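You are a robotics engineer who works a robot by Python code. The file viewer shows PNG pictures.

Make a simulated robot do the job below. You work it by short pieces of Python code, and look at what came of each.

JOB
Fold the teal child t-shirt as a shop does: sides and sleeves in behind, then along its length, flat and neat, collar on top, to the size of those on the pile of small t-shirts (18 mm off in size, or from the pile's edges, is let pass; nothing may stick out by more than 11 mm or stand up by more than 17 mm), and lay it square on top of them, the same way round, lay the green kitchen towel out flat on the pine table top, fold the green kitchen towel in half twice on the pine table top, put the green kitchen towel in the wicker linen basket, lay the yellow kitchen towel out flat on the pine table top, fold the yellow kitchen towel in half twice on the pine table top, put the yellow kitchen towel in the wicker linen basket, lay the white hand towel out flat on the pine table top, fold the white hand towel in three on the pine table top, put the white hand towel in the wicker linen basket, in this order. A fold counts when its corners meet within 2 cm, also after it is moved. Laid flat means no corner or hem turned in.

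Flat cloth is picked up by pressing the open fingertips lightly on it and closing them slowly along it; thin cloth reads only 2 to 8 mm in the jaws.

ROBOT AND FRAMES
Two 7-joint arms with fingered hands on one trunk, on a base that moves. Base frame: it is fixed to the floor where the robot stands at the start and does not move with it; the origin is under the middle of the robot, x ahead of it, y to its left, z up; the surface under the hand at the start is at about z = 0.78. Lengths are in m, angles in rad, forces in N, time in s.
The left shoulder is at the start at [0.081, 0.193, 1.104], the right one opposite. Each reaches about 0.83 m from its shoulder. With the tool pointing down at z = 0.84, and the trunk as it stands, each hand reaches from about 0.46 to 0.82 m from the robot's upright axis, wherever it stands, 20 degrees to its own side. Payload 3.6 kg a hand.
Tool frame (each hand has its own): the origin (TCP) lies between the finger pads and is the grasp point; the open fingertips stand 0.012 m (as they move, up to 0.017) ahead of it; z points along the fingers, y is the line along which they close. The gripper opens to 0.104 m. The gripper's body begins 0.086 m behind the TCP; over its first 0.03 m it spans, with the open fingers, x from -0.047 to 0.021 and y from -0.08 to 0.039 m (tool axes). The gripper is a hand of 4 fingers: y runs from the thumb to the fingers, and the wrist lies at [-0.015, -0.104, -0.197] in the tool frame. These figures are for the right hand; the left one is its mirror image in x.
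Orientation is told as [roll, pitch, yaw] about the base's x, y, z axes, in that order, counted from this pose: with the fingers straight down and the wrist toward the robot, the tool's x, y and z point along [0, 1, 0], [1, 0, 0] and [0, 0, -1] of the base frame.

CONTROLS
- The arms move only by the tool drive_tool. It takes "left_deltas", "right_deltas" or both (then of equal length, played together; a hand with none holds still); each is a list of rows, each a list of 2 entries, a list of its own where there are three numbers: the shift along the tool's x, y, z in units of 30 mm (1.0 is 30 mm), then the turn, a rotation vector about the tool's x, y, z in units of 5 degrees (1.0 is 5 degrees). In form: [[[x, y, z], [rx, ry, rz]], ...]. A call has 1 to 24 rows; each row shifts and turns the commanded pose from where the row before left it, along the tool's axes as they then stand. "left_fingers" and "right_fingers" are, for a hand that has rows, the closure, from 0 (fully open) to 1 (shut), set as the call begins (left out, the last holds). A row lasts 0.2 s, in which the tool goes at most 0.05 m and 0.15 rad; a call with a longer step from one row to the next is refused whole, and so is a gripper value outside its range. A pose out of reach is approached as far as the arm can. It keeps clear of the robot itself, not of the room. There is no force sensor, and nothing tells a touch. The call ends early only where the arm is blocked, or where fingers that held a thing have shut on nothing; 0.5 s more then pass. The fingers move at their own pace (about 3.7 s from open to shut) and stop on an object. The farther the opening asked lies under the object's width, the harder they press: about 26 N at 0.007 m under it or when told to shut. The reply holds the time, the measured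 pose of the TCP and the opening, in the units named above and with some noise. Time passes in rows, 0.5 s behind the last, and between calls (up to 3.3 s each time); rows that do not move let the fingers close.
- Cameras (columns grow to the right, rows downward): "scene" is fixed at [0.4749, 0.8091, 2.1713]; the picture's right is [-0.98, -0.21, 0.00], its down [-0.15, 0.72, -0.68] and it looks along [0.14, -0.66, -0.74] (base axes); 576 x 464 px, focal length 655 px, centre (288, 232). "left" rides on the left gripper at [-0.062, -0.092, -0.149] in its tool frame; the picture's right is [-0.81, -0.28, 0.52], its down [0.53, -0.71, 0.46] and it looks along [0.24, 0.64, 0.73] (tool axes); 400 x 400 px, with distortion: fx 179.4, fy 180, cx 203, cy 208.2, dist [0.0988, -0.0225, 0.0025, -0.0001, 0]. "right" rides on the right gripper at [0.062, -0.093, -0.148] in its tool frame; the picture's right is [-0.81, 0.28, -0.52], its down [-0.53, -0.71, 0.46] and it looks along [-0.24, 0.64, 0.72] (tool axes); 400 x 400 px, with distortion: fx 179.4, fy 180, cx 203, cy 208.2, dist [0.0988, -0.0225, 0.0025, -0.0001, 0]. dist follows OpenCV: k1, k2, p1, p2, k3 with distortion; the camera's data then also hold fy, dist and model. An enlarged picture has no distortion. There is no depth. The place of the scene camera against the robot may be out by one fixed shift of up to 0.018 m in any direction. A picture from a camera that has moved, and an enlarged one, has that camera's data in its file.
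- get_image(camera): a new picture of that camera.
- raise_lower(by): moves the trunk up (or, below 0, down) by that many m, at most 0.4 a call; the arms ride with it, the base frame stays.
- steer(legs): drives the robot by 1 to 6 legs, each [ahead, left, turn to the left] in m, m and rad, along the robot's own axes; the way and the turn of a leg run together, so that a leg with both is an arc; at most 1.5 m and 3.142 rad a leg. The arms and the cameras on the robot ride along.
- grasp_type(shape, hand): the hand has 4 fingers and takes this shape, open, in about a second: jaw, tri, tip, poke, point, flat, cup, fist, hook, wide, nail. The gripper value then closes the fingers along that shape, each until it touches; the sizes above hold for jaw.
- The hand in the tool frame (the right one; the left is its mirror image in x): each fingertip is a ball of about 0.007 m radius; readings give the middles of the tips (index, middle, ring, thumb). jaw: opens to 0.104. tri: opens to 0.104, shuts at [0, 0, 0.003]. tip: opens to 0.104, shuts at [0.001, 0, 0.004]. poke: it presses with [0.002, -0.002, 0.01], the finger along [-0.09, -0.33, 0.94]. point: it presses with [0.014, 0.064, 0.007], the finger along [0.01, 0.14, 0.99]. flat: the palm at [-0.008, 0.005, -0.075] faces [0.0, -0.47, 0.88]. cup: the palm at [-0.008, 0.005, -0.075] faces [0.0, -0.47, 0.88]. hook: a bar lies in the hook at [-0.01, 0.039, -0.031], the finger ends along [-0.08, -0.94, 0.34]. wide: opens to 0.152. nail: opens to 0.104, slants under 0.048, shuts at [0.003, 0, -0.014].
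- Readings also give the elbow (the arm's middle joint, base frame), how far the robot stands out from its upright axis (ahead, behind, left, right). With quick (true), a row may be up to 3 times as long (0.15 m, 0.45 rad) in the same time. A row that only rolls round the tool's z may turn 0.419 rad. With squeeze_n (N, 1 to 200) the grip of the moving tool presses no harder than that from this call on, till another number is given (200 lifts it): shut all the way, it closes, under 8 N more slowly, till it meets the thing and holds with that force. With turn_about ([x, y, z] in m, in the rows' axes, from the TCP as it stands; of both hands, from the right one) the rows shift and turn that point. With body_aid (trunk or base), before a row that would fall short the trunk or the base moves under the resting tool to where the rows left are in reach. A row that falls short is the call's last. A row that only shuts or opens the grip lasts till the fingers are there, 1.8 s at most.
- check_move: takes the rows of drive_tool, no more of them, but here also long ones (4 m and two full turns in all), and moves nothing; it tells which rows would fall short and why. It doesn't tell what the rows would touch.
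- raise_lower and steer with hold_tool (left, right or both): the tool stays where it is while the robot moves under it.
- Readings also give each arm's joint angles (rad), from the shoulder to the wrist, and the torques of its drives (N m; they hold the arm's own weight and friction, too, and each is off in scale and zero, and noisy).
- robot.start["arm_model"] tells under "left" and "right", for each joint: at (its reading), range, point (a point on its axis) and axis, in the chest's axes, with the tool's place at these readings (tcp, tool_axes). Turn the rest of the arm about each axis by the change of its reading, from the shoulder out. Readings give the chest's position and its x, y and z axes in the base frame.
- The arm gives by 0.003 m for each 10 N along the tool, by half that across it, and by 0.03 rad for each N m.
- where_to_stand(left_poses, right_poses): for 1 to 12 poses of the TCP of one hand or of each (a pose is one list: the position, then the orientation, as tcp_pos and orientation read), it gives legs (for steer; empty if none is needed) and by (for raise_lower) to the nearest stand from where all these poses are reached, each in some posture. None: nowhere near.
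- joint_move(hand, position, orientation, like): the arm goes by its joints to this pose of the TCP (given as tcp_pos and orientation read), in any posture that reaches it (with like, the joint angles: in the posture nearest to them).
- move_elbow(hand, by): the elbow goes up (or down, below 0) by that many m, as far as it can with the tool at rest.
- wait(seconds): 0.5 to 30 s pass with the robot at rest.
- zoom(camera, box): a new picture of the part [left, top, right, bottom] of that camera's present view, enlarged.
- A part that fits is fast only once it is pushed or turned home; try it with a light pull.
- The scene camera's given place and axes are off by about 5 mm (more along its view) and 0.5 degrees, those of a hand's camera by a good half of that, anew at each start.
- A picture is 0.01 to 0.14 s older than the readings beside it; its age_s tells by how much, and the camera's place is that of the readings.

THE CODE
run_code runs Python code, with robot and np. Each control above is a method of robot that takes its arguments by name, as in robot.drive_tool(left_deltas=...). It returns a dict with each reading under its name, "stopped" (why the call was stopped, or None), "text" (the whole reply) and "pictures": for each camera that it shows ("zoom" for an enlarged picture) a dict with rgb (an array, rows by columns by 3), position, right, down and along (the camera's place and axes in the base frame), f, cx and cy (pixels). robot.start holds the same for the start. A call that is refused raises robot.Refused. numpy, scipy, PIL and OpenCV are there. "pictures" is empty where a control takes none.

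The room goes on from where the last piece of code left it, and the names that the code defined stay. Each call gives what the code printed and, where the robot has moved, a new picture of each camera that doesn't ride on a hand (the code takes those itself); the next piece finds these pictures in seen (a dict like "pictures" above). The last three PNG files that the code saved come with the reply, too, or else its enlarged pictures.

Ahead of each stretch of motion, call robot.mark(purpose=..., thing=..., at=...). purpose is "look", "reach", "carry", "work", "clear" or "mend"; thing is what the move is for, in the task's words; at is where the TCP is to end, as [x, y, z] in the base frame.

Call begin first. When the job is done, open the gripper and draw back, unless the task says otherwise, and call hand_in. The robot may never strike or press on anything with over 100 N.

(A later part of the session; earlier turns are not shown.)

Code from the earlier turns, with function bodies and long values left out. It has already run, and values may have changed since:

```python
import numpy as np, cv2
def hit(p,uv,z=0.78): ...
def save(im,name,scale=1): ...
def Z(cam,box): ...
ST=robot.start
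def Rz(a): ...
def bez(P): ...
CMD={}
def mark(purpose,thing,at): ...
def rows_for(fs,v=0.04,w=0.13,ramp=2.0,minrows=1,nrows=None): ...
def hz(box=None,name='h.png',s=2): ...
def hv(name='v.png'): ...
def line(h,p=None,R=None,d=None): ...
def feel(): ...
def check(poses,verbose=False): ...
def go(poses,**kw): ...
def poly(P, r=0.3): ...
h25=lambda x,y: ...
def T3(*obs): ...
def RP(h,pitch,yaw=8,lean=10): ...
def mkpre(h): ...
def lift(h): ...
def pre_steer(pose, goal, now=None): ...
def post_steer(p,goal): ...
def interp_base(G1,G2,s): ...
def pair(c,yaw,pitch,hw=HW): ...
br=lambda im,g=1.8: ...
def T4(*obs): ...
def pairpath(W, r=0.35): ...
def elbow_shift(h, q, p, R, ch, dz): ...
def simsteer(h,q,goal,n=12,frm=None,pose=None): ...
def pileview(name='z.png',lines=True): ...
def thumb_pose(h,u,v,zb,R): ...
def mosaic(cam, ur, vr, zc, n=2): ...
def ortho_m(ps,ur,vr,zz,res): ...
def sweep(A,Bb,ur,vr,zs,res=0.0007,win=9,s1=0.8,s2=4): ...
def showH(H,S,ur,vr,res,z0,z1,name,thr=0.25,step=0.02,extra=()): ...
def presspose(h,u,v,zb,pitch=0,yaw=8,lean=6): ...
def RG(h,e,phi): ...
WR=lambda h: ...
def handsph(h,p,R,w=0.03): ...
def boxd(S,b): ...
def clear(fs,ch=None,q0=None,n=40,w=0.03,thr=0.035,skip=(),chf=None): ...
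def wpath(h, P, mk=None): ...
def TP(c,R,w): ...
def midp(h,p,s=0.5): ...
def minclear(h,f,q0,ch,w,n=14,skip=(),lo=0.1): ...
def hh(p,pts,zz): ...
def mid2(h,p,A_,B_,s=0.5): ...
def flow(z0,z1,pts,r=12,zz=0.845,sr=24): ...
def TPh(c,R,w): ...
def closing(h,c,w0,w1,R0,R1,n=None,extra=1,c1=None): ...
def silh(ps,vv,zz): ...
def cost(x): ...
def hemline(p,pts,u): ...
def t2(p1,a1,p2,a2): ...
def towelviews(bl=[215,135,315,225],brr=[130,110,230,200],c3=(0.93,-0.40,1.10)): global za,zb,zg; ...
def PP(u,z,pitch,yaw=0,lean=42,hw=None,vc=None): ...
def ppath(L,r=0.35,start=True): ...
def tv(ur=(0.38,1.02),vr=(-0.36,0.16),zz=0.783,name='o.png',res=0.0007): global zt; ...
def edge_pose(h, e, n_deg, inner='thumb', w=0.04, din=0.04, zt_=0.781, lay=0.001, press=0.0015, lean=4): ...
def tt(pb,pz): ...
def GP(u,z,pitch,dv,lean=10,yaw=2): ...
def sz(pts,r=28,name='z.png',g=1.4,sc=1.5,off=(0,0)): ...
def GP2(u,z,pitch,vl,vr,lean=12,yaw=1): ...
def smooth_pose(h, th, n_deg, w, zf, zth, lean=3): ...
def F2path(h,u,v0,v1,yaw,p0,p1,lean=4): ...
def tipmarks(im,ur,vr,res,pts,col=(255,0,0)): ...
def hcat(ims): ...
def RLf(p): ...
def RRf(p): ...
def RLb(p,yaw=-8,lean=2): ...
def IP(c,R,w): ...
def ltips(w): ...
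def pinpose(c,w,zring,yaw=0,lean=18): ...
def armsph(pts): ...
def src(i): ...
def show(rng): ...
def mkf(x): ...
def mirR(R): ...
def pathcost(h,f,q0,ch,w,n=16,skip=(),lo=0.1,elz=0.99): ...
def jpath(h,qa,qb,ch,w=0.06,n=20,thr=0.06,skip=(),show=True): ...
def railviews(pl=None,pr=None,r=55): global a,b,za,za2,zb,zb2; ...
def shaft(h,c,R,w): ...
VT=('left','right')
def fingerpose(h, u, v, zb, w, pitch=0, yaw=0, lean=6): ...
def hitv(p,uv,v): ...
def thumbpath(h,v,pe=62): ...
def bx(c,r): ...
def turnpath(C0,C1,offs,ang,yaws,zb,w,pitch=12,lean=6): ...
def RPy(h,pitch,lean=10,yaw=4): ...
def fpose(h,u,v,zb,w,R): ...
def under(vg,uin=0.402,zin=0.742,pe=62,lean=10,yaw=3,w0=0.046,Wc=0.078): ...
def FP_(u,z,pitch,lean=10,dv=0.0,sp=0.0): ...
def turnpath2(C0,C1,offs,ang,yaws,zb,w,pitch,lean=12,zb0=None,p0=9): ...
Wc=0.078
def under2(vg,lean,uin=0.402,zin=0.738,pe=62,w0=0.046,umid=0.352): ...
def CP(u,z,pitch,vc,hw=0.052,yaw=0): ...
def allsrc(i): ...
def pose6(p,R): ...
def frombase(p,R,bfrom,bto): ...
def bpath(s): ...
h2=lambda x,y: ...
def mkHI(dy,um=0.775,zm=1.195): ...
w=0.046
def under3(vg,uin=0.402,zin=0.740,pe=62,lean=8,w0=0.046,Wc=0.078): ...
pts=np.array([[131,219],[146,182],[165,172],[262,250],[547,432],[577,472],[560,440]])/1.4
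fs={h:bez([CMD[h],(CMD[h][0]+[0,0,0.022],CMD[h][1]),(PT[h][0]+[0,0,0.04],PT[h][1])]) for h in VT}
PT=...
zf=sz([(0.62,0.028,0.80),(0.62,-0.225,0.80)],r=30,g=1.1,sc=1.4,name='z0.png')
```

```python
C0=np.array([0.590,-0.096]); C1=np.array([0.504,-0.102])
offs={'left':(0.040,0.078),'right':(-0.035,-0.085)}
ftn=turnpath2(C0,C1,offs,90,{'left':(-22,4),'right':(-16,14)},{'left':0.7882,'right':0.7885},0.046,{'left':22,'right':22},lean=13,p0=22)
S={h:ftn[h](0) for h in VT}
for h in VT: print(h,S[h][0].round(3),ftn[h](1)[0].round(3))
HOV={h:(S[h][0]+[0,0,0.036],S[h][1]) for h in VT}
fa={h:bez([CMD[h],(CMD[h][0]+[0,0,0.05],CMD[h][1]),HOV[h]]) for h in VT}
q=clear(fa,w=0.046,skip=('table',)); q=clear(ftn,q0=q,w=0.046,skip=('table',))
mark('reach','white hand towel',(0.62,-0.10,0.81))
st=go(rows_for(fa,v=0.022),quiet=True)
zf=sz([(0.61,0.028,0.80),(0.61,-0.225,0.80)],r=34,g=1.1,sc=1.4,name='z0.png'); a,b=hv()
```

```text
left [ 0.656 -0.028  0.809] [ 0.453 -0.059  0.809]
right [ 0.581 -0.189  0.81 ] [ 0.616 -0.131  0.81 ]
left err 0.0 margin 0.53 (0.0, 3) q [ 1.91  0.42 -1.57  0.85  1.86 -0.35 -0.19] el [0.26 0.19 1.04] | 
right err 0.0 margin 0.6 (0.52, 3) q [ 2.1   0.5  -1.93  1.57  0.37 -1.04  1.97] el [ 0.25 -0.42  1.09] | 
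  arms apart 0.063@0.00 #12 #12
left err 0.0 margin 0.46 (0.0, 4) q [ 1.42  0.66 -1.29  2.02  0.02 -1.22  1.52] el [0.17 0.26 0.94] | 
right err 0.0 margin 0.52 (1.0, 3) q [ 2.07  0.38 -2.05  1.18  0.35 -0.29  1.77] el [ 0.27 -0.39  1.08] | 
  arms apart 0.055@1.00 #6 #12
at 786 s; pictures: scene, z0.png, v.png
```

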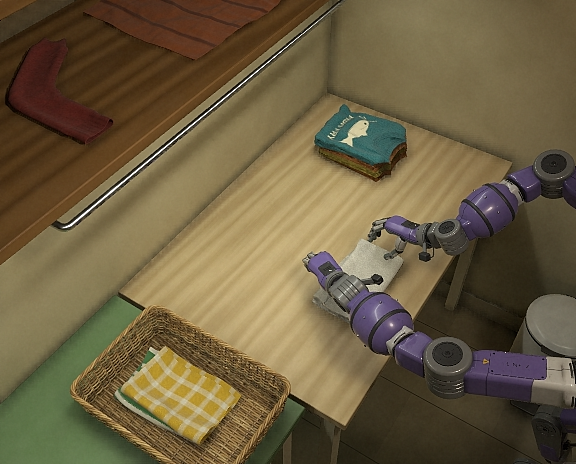

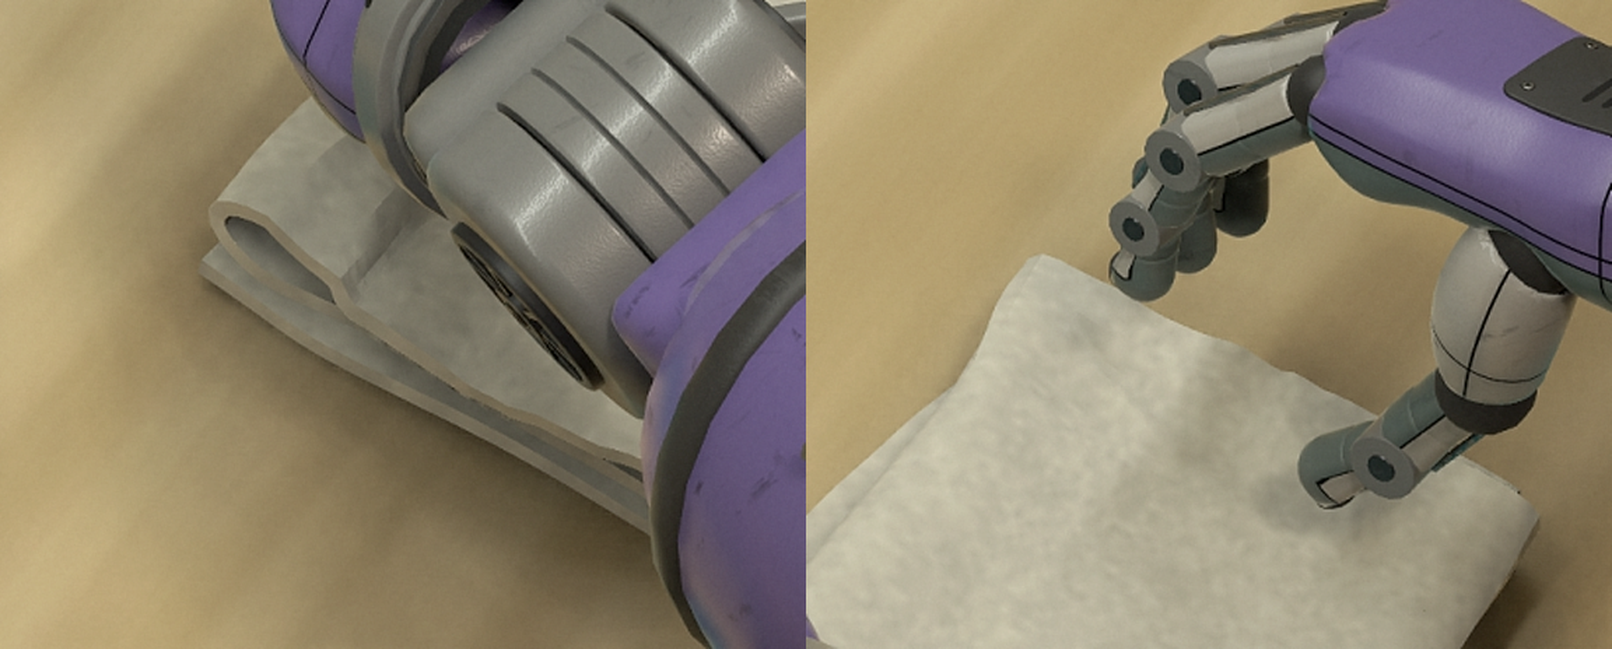

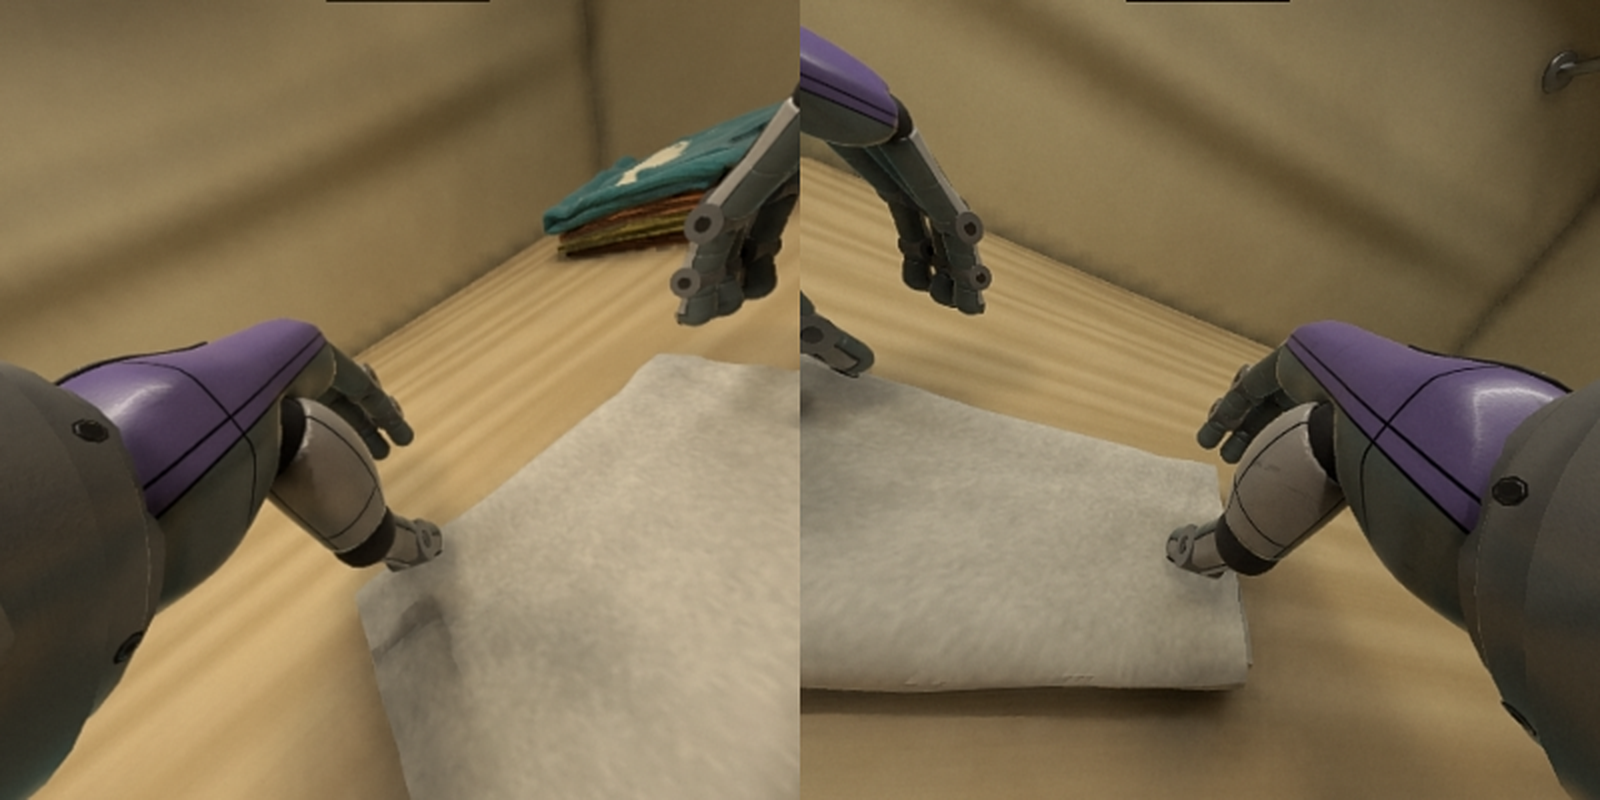

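```python
pts=np.array([[203,267],[215,222],[228,208],[228,245]])/1.4
for v in (0.028,0.032): print(v,hitv(zf[0],pts,v).round(4)[:,[0,2]].tolist())
print('top-left silhouette',T4((a,(357/2,597/2)),(zf[0],(215/1.4,203/1.4))))
print('right end',T4((b,((1216-800)/2,465/2)),(a,(660/2,354/2)),(zf[1],((1042-806)/1.4,255/1.4))))
```

```text
0.028 [[0.663, 0.7834], [0.6605, 0.8017], [0.6574, 0.809], [0.6569, 0.7959]]
0.032 [[0.6607, 0.7896], [0.6582, 0.8078], [0.6552, 0.815], [0.6547, 0.802]]
top-left silhouette (array([0.6635, 0.023 , 0.8008]), [[-0.0, -0.1], [0.1, 0.2]])
right end (array([ 0.6527, -0.2207,  0.8066]), [[-0.7, 0.7], [-0.7, -0.5], [1.9, -2.2]])
at 786 s; pictures: none, as the robot has not moved
```

```python
mark('reach','white hand towel',(0.618,-0.108,0.809))
st=go(rows_for({h:line(h,*S[h]) for h in VT},v=0.012),quiet=True); feel()
P=rows_for(ftn,v=0.014); n=len(P['left']); print(n,check(P))
mark('carry','white hand towel',(0.535,-0.095,0.809))
k=9
st=go({h:P[h][:k] for h in P}); feel()
tv((0.38,0.74),(-0.28,0.10),0.795,res=0.0005); hv()
```

```text
l tips [[-6.5, 30.6, 4.0], [10.1, 30.1, 4.0], [28.2, 31.1, -0.3], [0.0, -30.1, 3.1]] tq [17.25, -0.21, 3.49, 0.89, 0.36, 0.34, 0.01] tipz [0.8127 0.8091 0.8096 0.7896]
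r tips [[5.7, 30.2, 4.2], [-11.3, 30.0, 3.7], [-27.0, 30.3, -0.1], [0.1, -30.0, 3.0]] tq [12.91, 0.45, 4.03, 0.42, -0.3, -0.11, 0.02] tipz [0.8125 0.8094 0.8097 0.7901]
18 True
l [ 0.5516 -0.0205  0.8112] d [ 1.1 -1.8  1.8] ang 0.2 w 0.0472 q [ 1.62  0.71 -1.35  1.61  0.39 -0.62  1.2 ] el [0.19 0.27 0.99]
r [ 0.609  -0.1859  0.8108] d [-0.   0.   1.1] ang 0.3 w 0.046 q [ 2.07  0.48 -2.01  1.36  0.3  -0.62  1.91] el [ 0.26 -0.42  1.08]
base [-0.113 -0.104] 0.3 chest [-0.05  -0.108  1.118] t 789.5
l tips [[-6.5, 30.6, 4.0], [10.1, 30.1, 4.0], [28.2, 31.1, -0.3], [0.8, -32.5, 3.4]] tq [13.16, 2.33, 4.17, 1.96, 0.3, 0.25, -0.03] tipz [0.8135 0.8098 0.8102 0.7887]
r tips [[5.7, 30.2, 4.2], [-11.3, 30.0, 3.7], [-27.0, 30.3, -0.1], [-1.9, -31.5, 3.2]] tq [12.56, 0.03, 4.27, 0.1, -0.36, -0.06, 0.09] tipz [0.8124 0.8092 0.8094 0.7888]
at 790 s; pictures: scene, o.png, v.png
```

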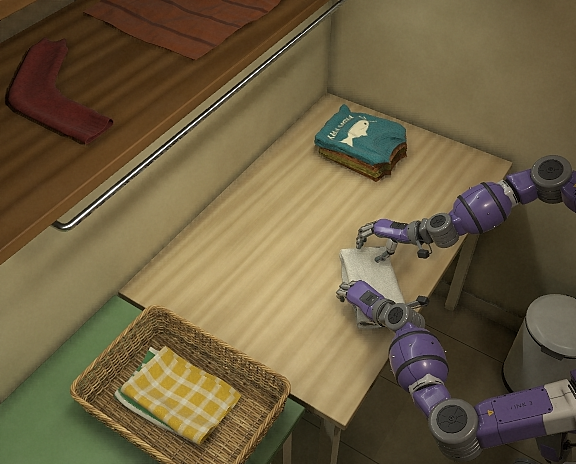

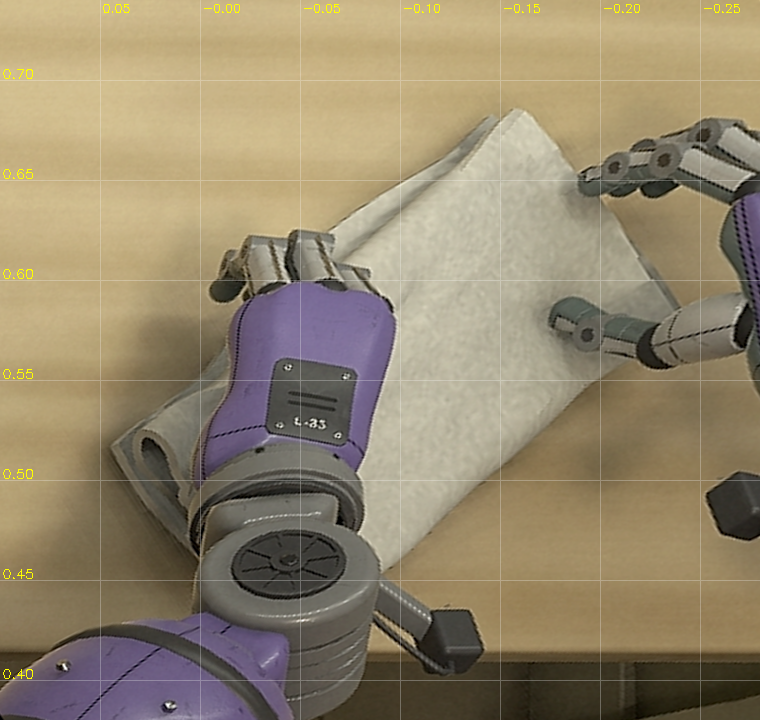

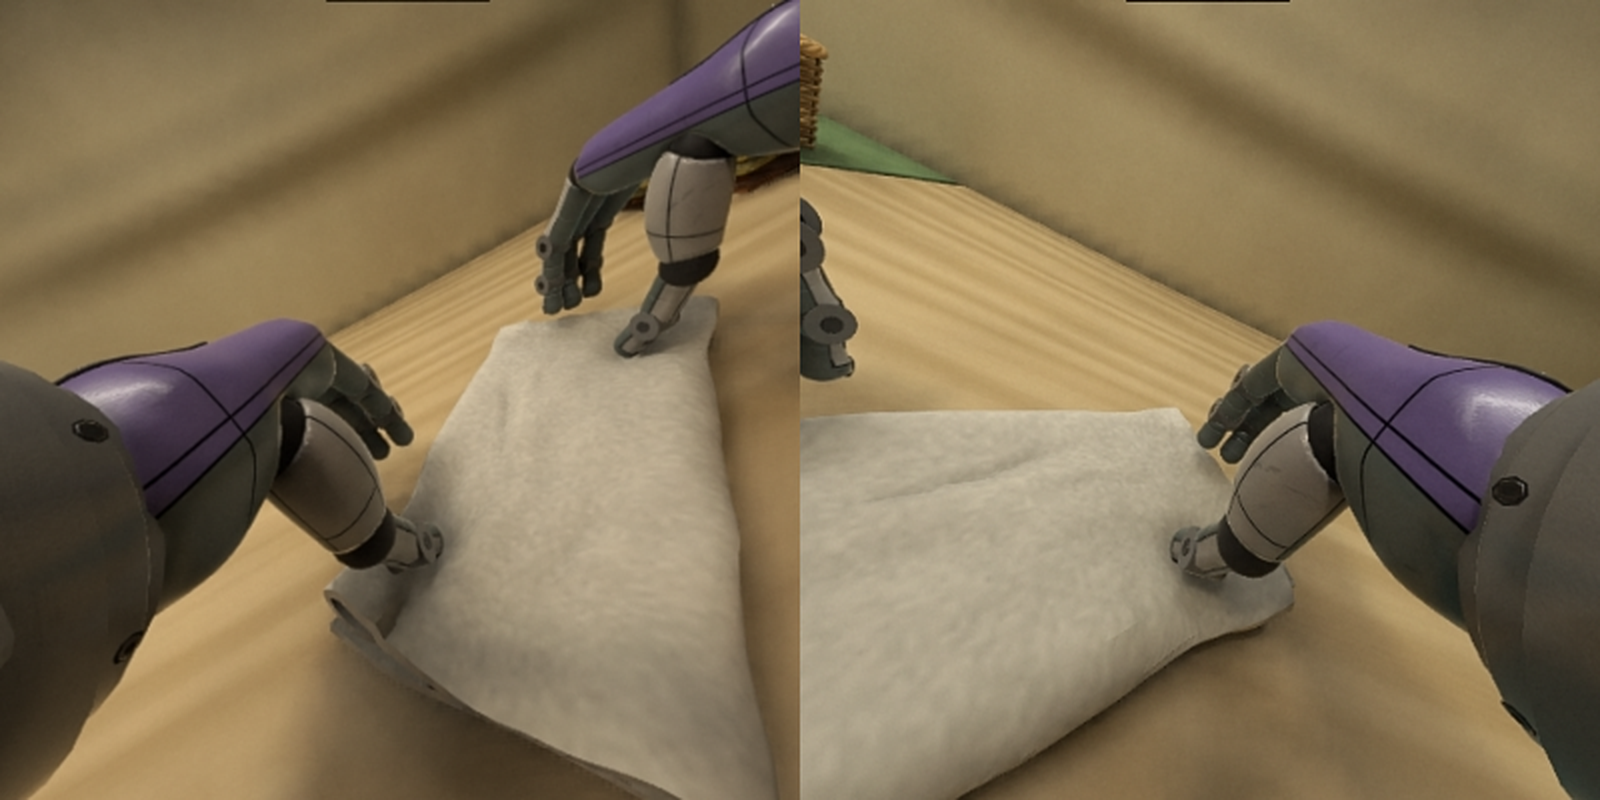

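```python
st=go({h:P[h][k:] for h in P}); feel()
tv((0.34,0.68),(-0.24,0.06),0.795,res=0.0005); a,b=hv()
zf=sz([(0.40,-0.04,0.79),(0.61,-0.04,0.80)],r=26,g=1.1,sc=1.4,name='z0.png')
```

```text
l [ 0.4548 -0.0597  0.8109] d [ 1.4 -0.3  1.5] ang 0.3 w 0.046 q [ 1.43  0.66 -1.3   2.02  0.01 -1.22  1.53] el [0.17 0.26 0.94]
r [ 0.6158 -0.1318  0.8105] d [ 0.  -0.8  0.8] ang 0.3 w 0.046 q [ 2.08  0.38 -2.06  1.19  0.34 -0.3   1.78] el [ 0.27 -0.39  1.08]
base [-0.113 -0.104] 0.3 chest [-0.05  -0.108  1.118] t 791.7
l tips [[-6.5, 30.6, 4.0], [10.1, 30.1, 4.0], [28.2, 31.1, -0.3], [-0.4, -30.9, 2.5]] tq [10.46, 0.82, 3.34, 3.07, 0.43, 0.17, 0.0] tipz [0.8133 0.8096 0.8101 0.79  ]
r tips [[5.7, 30.2, 4.2], [-11.3, 30.0, 3.7], [-27.0, 30.3, -0.1], [0.6, -30.7, 3.3]] tq [13.42, -0.7, 3.64, 0.74, -0.02, 0.16, 0.07] tipz [0.8122 0.8091 0.8094 0.7891]
at 792 s; pictures: scene, o.png, v.png, z0.png
```

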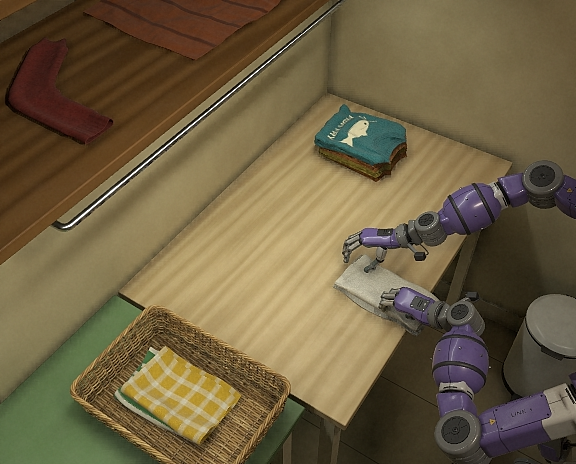

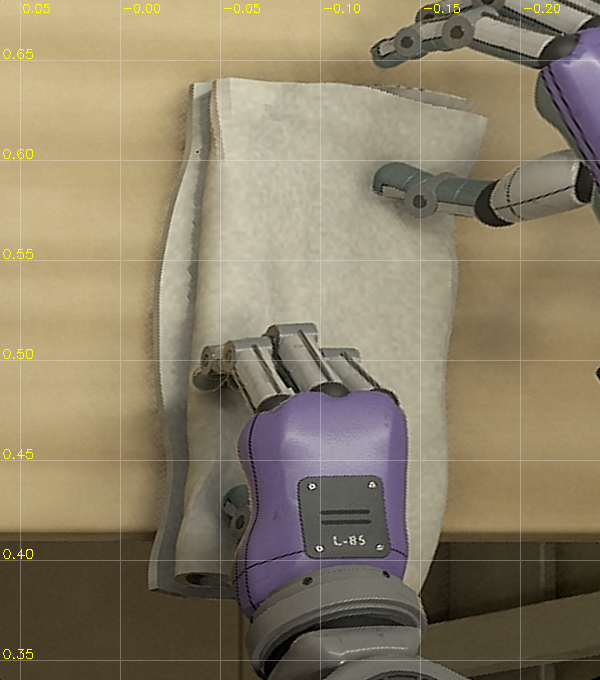

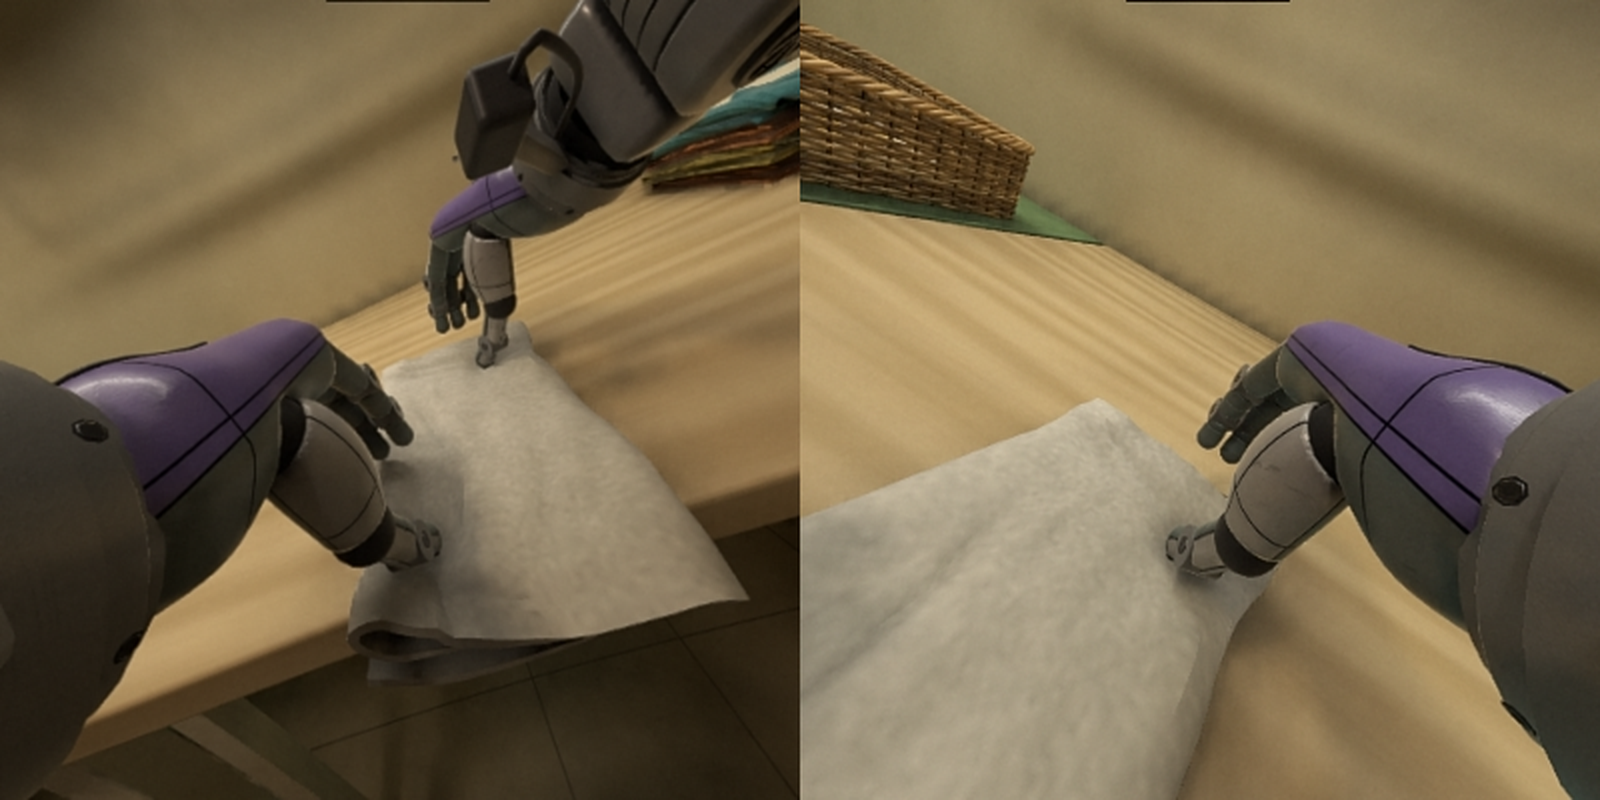

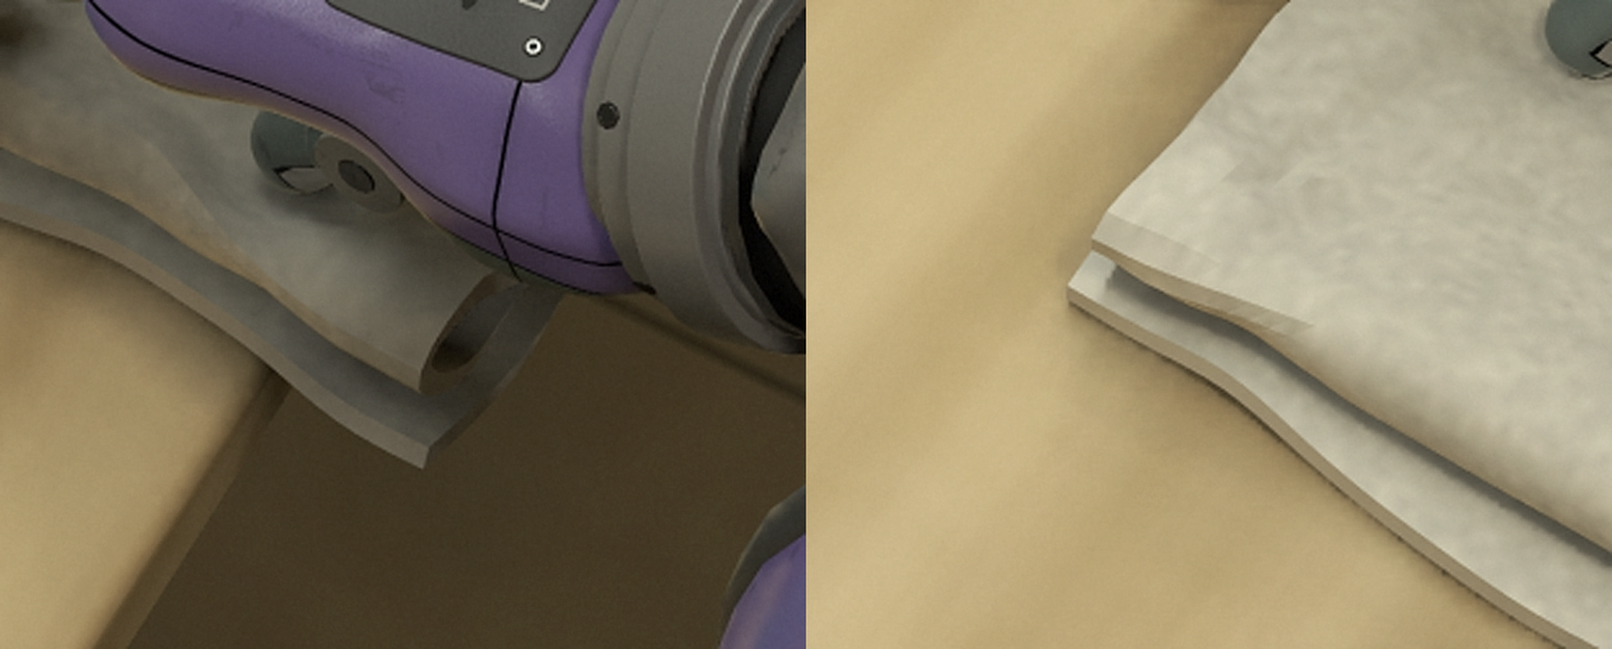

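```python
print('nose',T4((a,(350/2,640/2)),(zf[0],(420/1.4,378/1.4))))
print('hem',T4((a,(367/2,683/2)),(zf[0],(426/1.4,455/1.4))))
print('right end',hit(a,(748/2,600/2),0.79), hit(a,(748/2,600/2),0.80))
st=go(rows_for({h:line(h,d=[-0.005,0,0]) for h in VT},v=0.008),quiet=True)
LE={'left':23,'right':20}
vg={'left':-0.051,'right':-0.140}
UPp={'left':TPh(np.array([0.352,-0.04,0.812]),RP('left',34,0,LE['left']),0.06),'right':TPh(np.array([0.36,-0.15,0.822]),RP('right',32,0,LE['right']),0.06)}
def under4(vg,lean,uin=0.402,zin=0.738,pe=62,w0=0.046,umid=0.35):
    ft={}
    for h in vg:
        c0=CMD[h][0]+CMD[h][1]@np.array([0,-w0/2-0.0078,0.003]); v=vg[h]; o=0.012 if h=='left' else -0.015
        g=poly([(c0,CMD[h][1]),(c0+[-0.008,0,0.036],RP(h,24,0,lean[h])),(np.array([umid,v+o,0.826]),RP(h,34,0,lean[h])),(np.array([umid,v,zin]),RP(h,56,0,lean[h])),(np.array([uin,v,zin]),RP(h,pe,0,lean[h]))],0.4)
        ft[h]=(lambda s,g=g:TPh(*g(s),min(Wc,w0+s*0.06)))
    return ft
ft=under4(vg,LE)
q=clear(ft,w=Wc,thr=0.03)
P=rows_for(ft,v=0.026,w=0.125); print(len(P['left']),check(P))
for h in VT:
  for s in np.linspace(0,1,15):
    p,R=ft[h](s); ww=min(Wc,0.046+s*0.06); print((p+R@[0,-ww/2-0.008,0.003])[[0,2]].round(3),end=' ')
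  print()
```

```text
nose (array([ 0.3935, -0.0272,  0.7996]), [[-0.3, 2.1], [-3.2, -4.8]])
hem (array([ 0.3885, -0.0259,  0.7818]), [[-0.1, 0.7], [-1.1, -1.4]])
right end [[ 0.37580472 -0.15312683  0.79      ]] [[ 0.37085871 -0.14897261  0.8       ]]
left err 0.0 margin 0.21 (0.5, 4) q [ 0.97  0.72 -1.26  1.79 -1.46 -0.89  2.33] el [0.08 0.27 0.88] | table 0.007@0.00#3
right err 0.0 margin 0.24 (0.52, 4) q [ 1.57  0.59 -2.07  1.79 -1.07 -1.44  2.37] el [ 0.19 -0.45  0.95] | table 0.002@0.00#3
  arms apart 0.028@1.00 #12 #12
16 True
[0.421 0.795] [0.418 0.806] [0.416 0.817] [0.407 0.827] [0.388 0.829] [0.381 0.829] [0.375 0.828] [0.356 0.818] [0.35  0.791] [0.35  0.782] [0.35  0.773] [0.355 0.747] [0.371 0.738] [0.386 0.738] [0.402 0.738] 
[0.584 0.795] [0.581 0.806] [0.579 0.817] [0.554 0.827] [0.485 0.829] [0.463 0.829] [0.44  0.828] [0.372 0.818] [0.35  0.791] [0.35  0.782] [0.35  0.773] [0.355 0.747] [0.371 0.738] [0.386 0.738] [0.402 0.738]
at 793 s; pictures: scene
```

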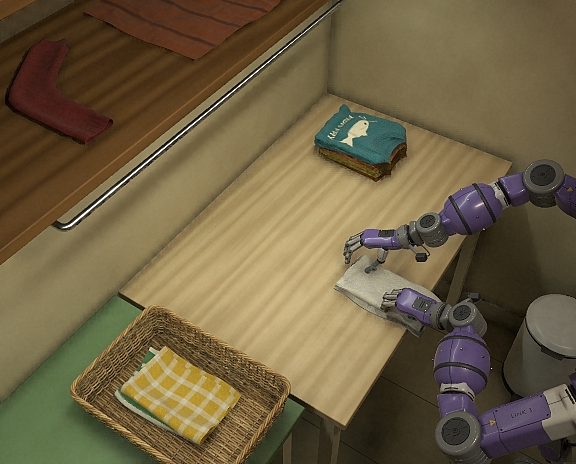

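```python
vg={'left':-0.047,'right':-0.137}; ui={'left':0.403,'right':0.397}
def under5(vg,lean,ui,zin=0.738,pe=62,w0=0.046,umid=0.345):
    ft={}
    for h in vg:
        c0=CMD[h][0]+CMD[h][1]@np.array([0,-w0/2-0.0078,0.003]); v=vg[h]; o=0.012 if h=='left' else -0.015
        g=poly([(c0,CMD[h][1]),(c0+[-0.008,0,0.04],RP(h,24,0,lean[h])),(np.array([umid,v+o,0.834]),RP(h,34,0,lean[h])),(np.array([umid,v,zin]),Rz(-3)@RP(h,56,0,lean[h])),(np.array([ui[h],v,zin]),Rz(-4)@RP(h,pe,0,lean[h]))],0.4)
        ft[h]=(lambda s,g=g:TPh(*g(s),min(Wc,w0+s*0.06)))
    return ft
ft=under5(vg,LE,ui)
q=clear(ft,w=Wc,thr=0.03)
P=rows_for(ft,v=0.026,w=0.125); print(len(P['left']),check(P))
mark('reach','white hand towel',(0.403,-0.092,0.79))
st=go(P,lw=Wc,rw=Wc)
a,b=hz([120,160,280,320]); tv((0.34,0.68),(-0.24,0.06),0.795,res=0.0005)
```

```text
left err 0.0 margin 0.18 (0.5, 4) q [ 0.98  0.75 -1.26  1.77 -1.53 -0.82  2.43] el [0.08 0.28 0.89] | table 0.007@0.00#3
right err 0.0 margin 0.21 (0.52, 4) q [ 1.57  0.55 -2.08  1.8  -1.02 -1.54  2.31] el [ 0.2  -0.44  0.94] | table 0.002@0.00#3
  arms apart 0.029@0.88 #12 #12
17 True
l [ 0.4239 -0.0479  0.7793] d [ 1.3 -0.7 -1.3] ang 0.3 w 0.0788 q [ 0.97  0.74 -1.24  1.77 -1.55 -0.8   2.43] el [0.07 0.28 0.88]
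r [ 0.4163 -0.1387  0.7791] d [-0.1  0.7 -1.5] ang 0.3 w 0.0768 q [ 1.55  0.55 -2.07  1.8  -1.02 -1.53  2.31] el [ 0.19 -0.44  0.94]
base [-0.113 -0.104] 0.3 chest [-0.049 -0.107  1.118] t 796.5
at 797 s; pictures: scene, h.png, o.png
```

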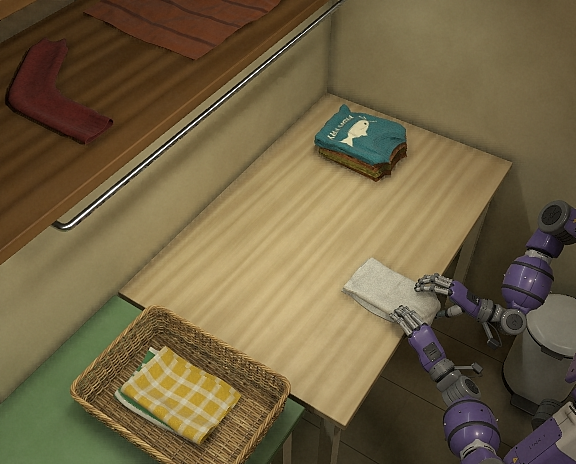

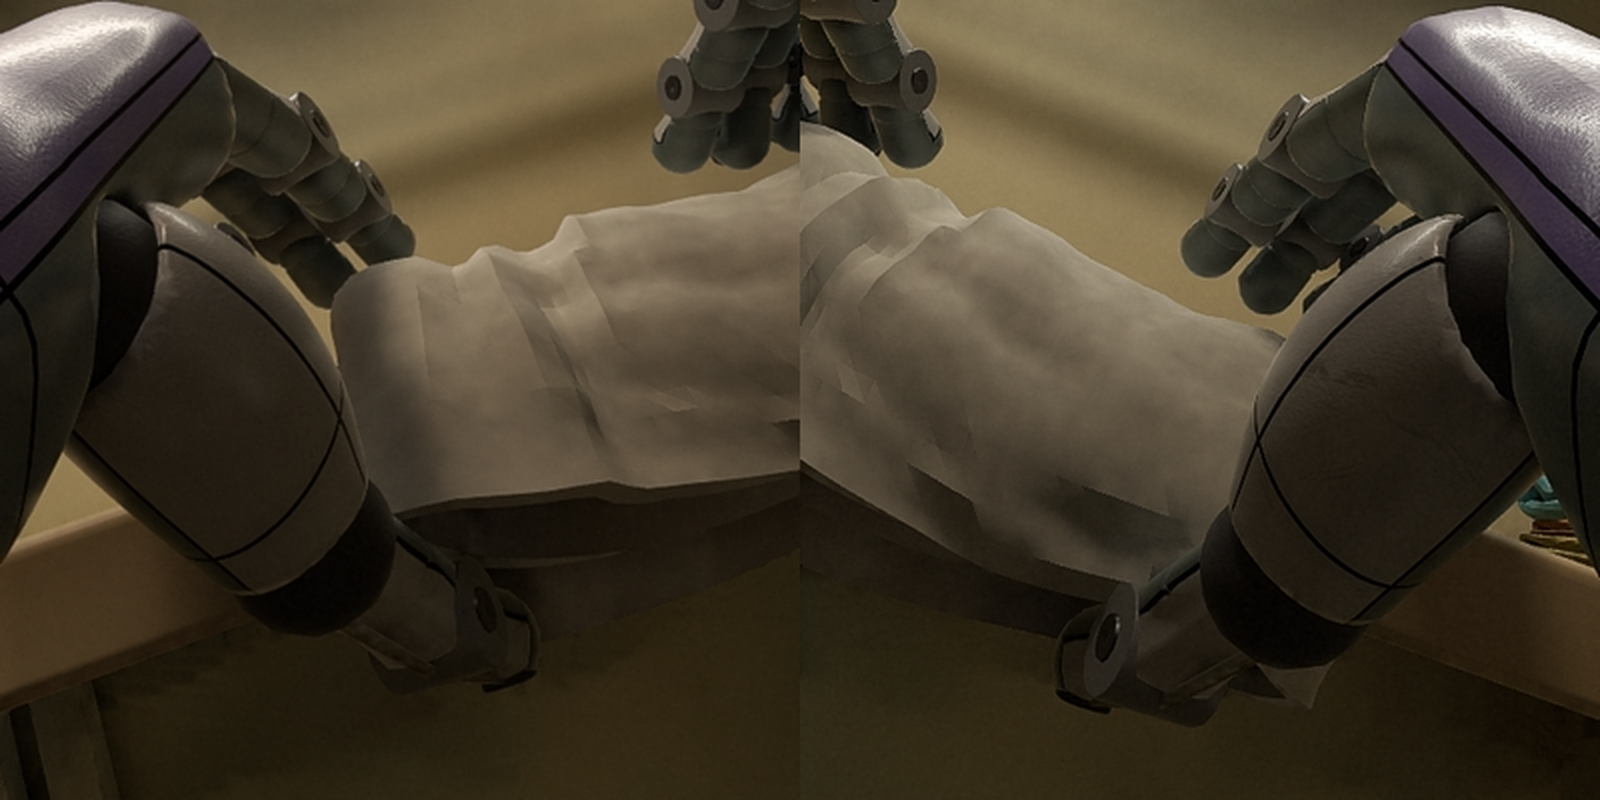

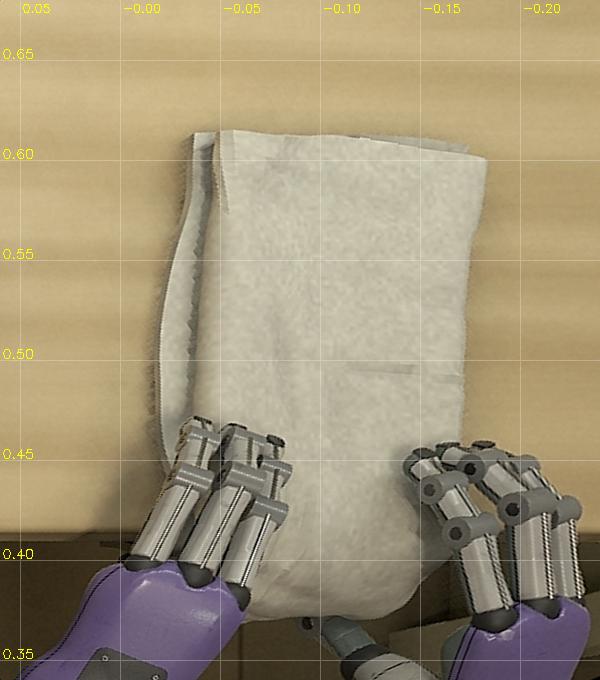

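```python
feel()
a,b=hv(); zf=sz([(0.39,-0.04,0.77),(0.39,-0.14,0.77)],r=26,g=1.6,sc=1.4,name='z0.png')
za=Z('left',[180,230,330,380]); zb=Z('right',[120,230,270,380]); save(br(np.hstack([za['rgb'],zb['rgb']]),2.2),'h.png',2)
```

```text
l tips [[-5.7, 43.8, 4.4], [10.9, 44.9, 4.0], [28.0, 44.7, 0.7], [0.2, -43.5, 4.1]] tq [9.08, 4.05, 4.32, 4.8, -0.19, -0.67, 0.06] tipz [0.8101 0.8083 0.8065 0.7321]
r tips [[6.2, 46.6, 3.6], [-10.8, 45.8, 4.7], [-27.2, 46.3, 0.6], [-0.7, -46.7, 4.0]] tq [10.02, 1.23, 3.79, 4.31, -0.71, -0.64, 0.07] tipz [0.8125 0.8086 0.8082 0.7291]
at 797 s; pictures: v.png, z0.png, h.png
```

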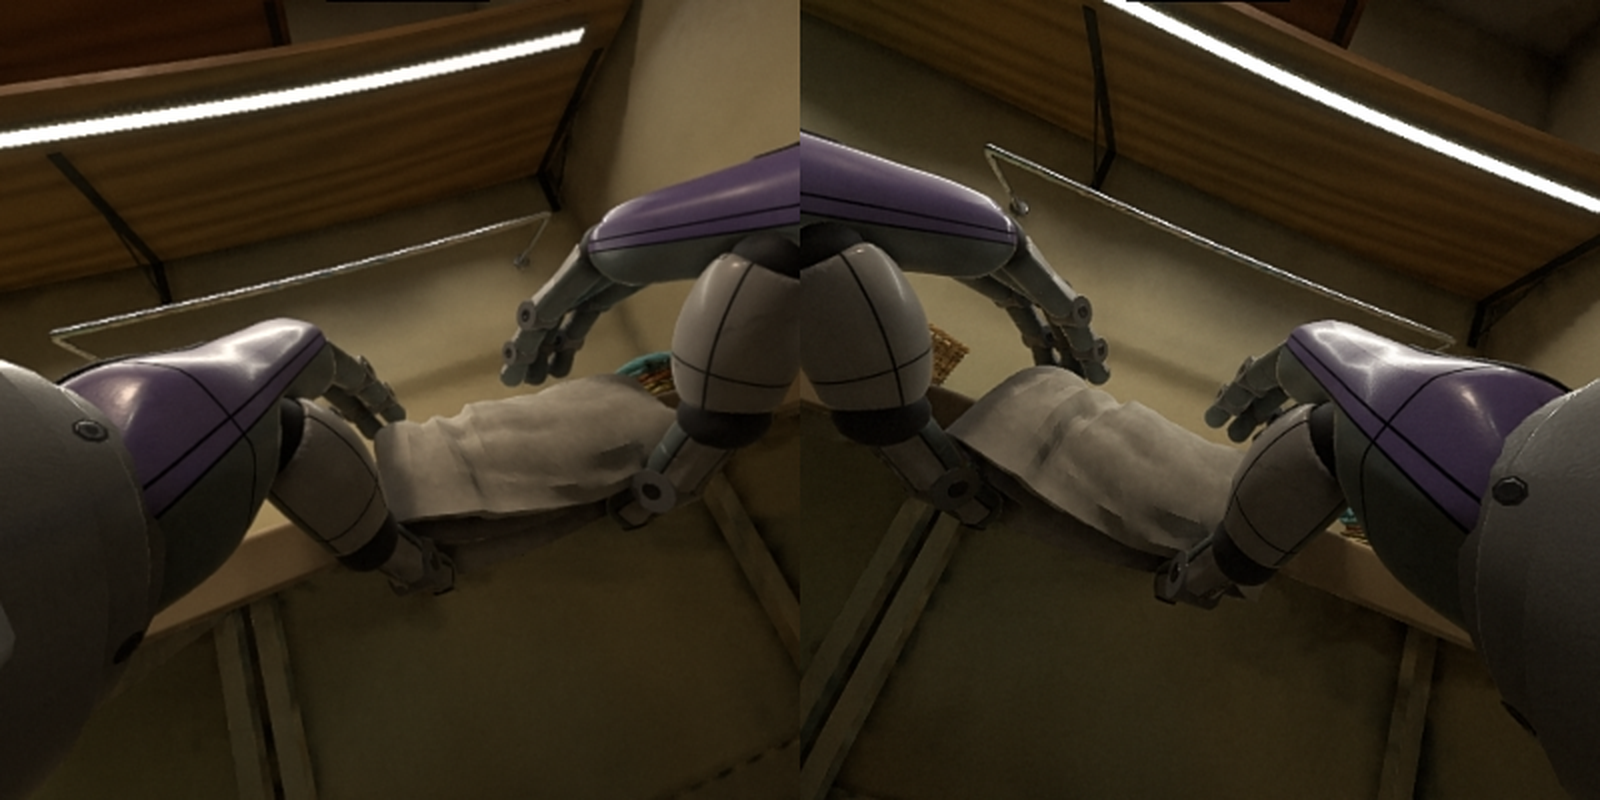

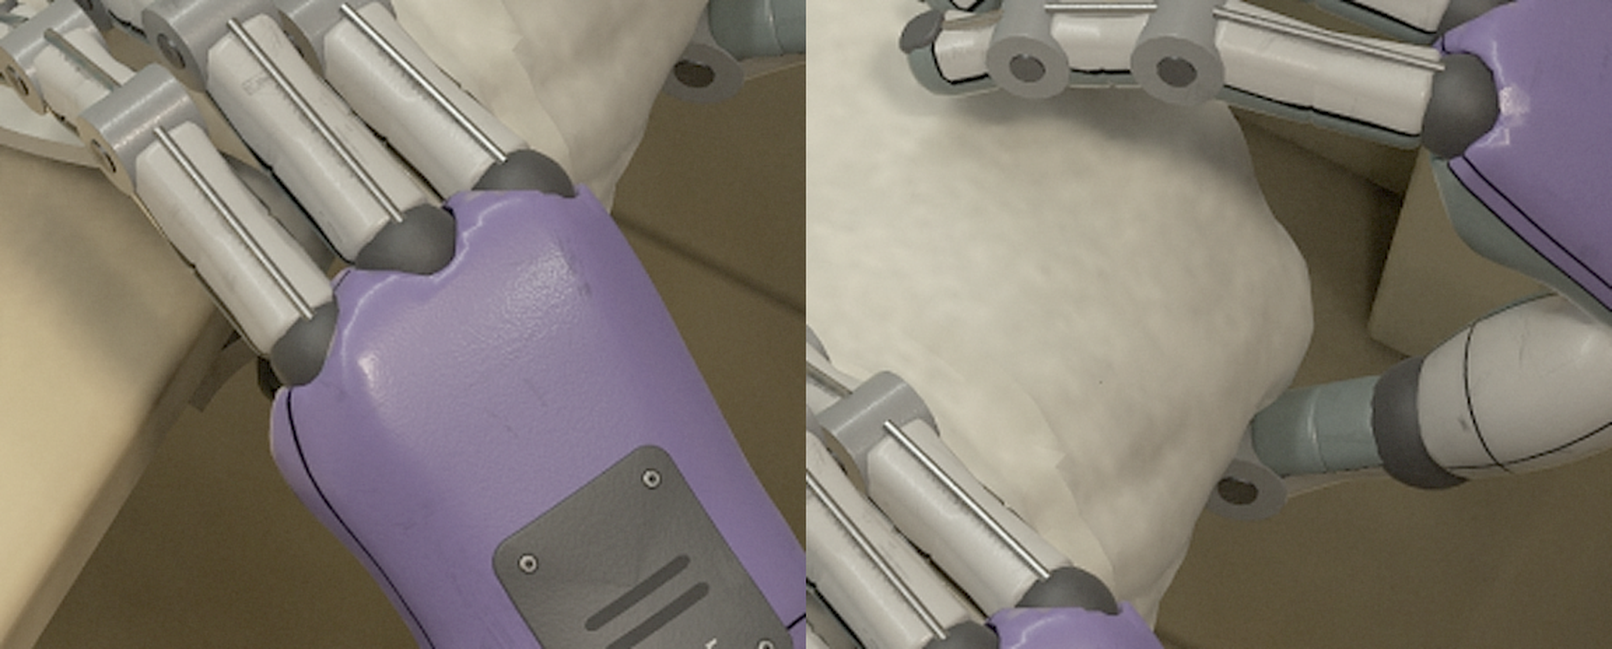

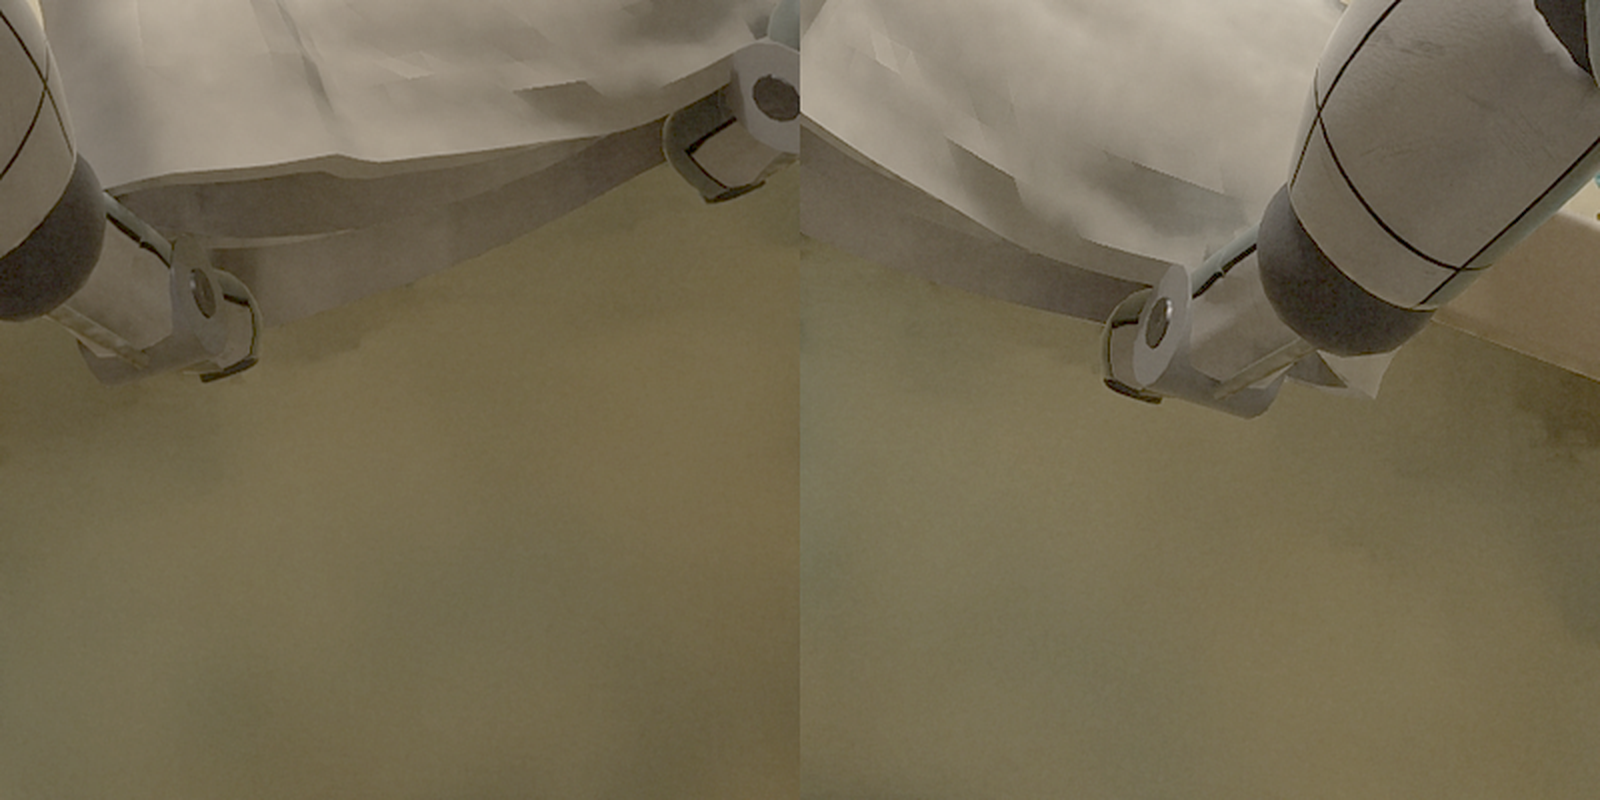

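```python
th={h:CMD[h][0]+CMD[h][1]@np.array([0,-Wc/2-0.0078,0.003]) for h in VT}; print(th)
for pe,ub in ((76,0.362),(72,0.36),(68,0.355)):
    P={h:closing(h,th[h],Wc,0.102,CMD[h][1],Rz(-4)@RP(h,pe,0,LE[h]),n=6,extra=0,c1=(ub+(0.003 if h=='left' else -0.003),vg[h],0.716)) for h in VT}
    ff={h:bez([CMD[h],P[h][-1]]) for h in VT}; print(pe); clear(ff,w=0.10,thr=0.03); print(check(P), [(P[h][-1][0]+P[h][-1][1]@[0,0.058,0.004]).round(3) for h in VT])
```

```text
{'left': array([ 0.403, -0.047,  0.738]), 'right': array([ 0.397, -0.137,  0.738])}
76
left err 0.0 margin 0.42 (1.0, 7) q [ 0.9   0.71 -1.32  1.65 -1.9  -1.1   2.58] el [0.06 0.27 0.87] | table 0.016@0.00#3
right err 0.0 margin 0.25 (1.0, 6) q [ 1.43  0.48 -2.14  1.66 -1.3  -1.75  2.3 ] el [ 0.18 -0.42  0.91] | table 0.021@0.00#3
  arms apart 0.030@0.00 #12 #12
True [array([ 0.394, -0.049,  0.829]), array([ 0.388, -0.139,  0.829])]
72
left err 0.0 margin 0.46 (1.0, 7) q [ 0.9   0.73 -1.31  1.71 -1.82 -1.03  2.54] el [0.06 0.27 0.87] | table 0.016@0.00#3
right err 0.0 margin 0.29 (1.0, 6) q [ 1.45  0.5  -2.13  1.72 -1.24 -1.71  2.29] el [ 0.18 -0.43  0.91] | table 0.021@0.00#3
  arms apart 0.030@0.00 #12 #12
True [array([ 0.4  , -0.05 ,  0.827]), array([ 0.394, -0.139,  0.827])]
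68
left err 0.0 margin 0.51 (1.0, 7) q [ 0.89  0.75 -1.29  1.77 -1.74 -0.97  2.49] el [0.05 0.28 0.88] | table 0.016@0.00#3
right err 0.0 margin 0.33 (1.0, 6) q [ 1.46  0.52 -2.13  1.78 -1.19 -1.68  2.28] el [ 0.18 -0.43  0.92] | table 0.021@0.00#3
  arms apart 0.030@0.00 #12 #12
True [array([ 0.402, -0.051,  0.824]), array([ 0.397, -0.14 ,  0.824])]
at 797 s; pictures: scene
```

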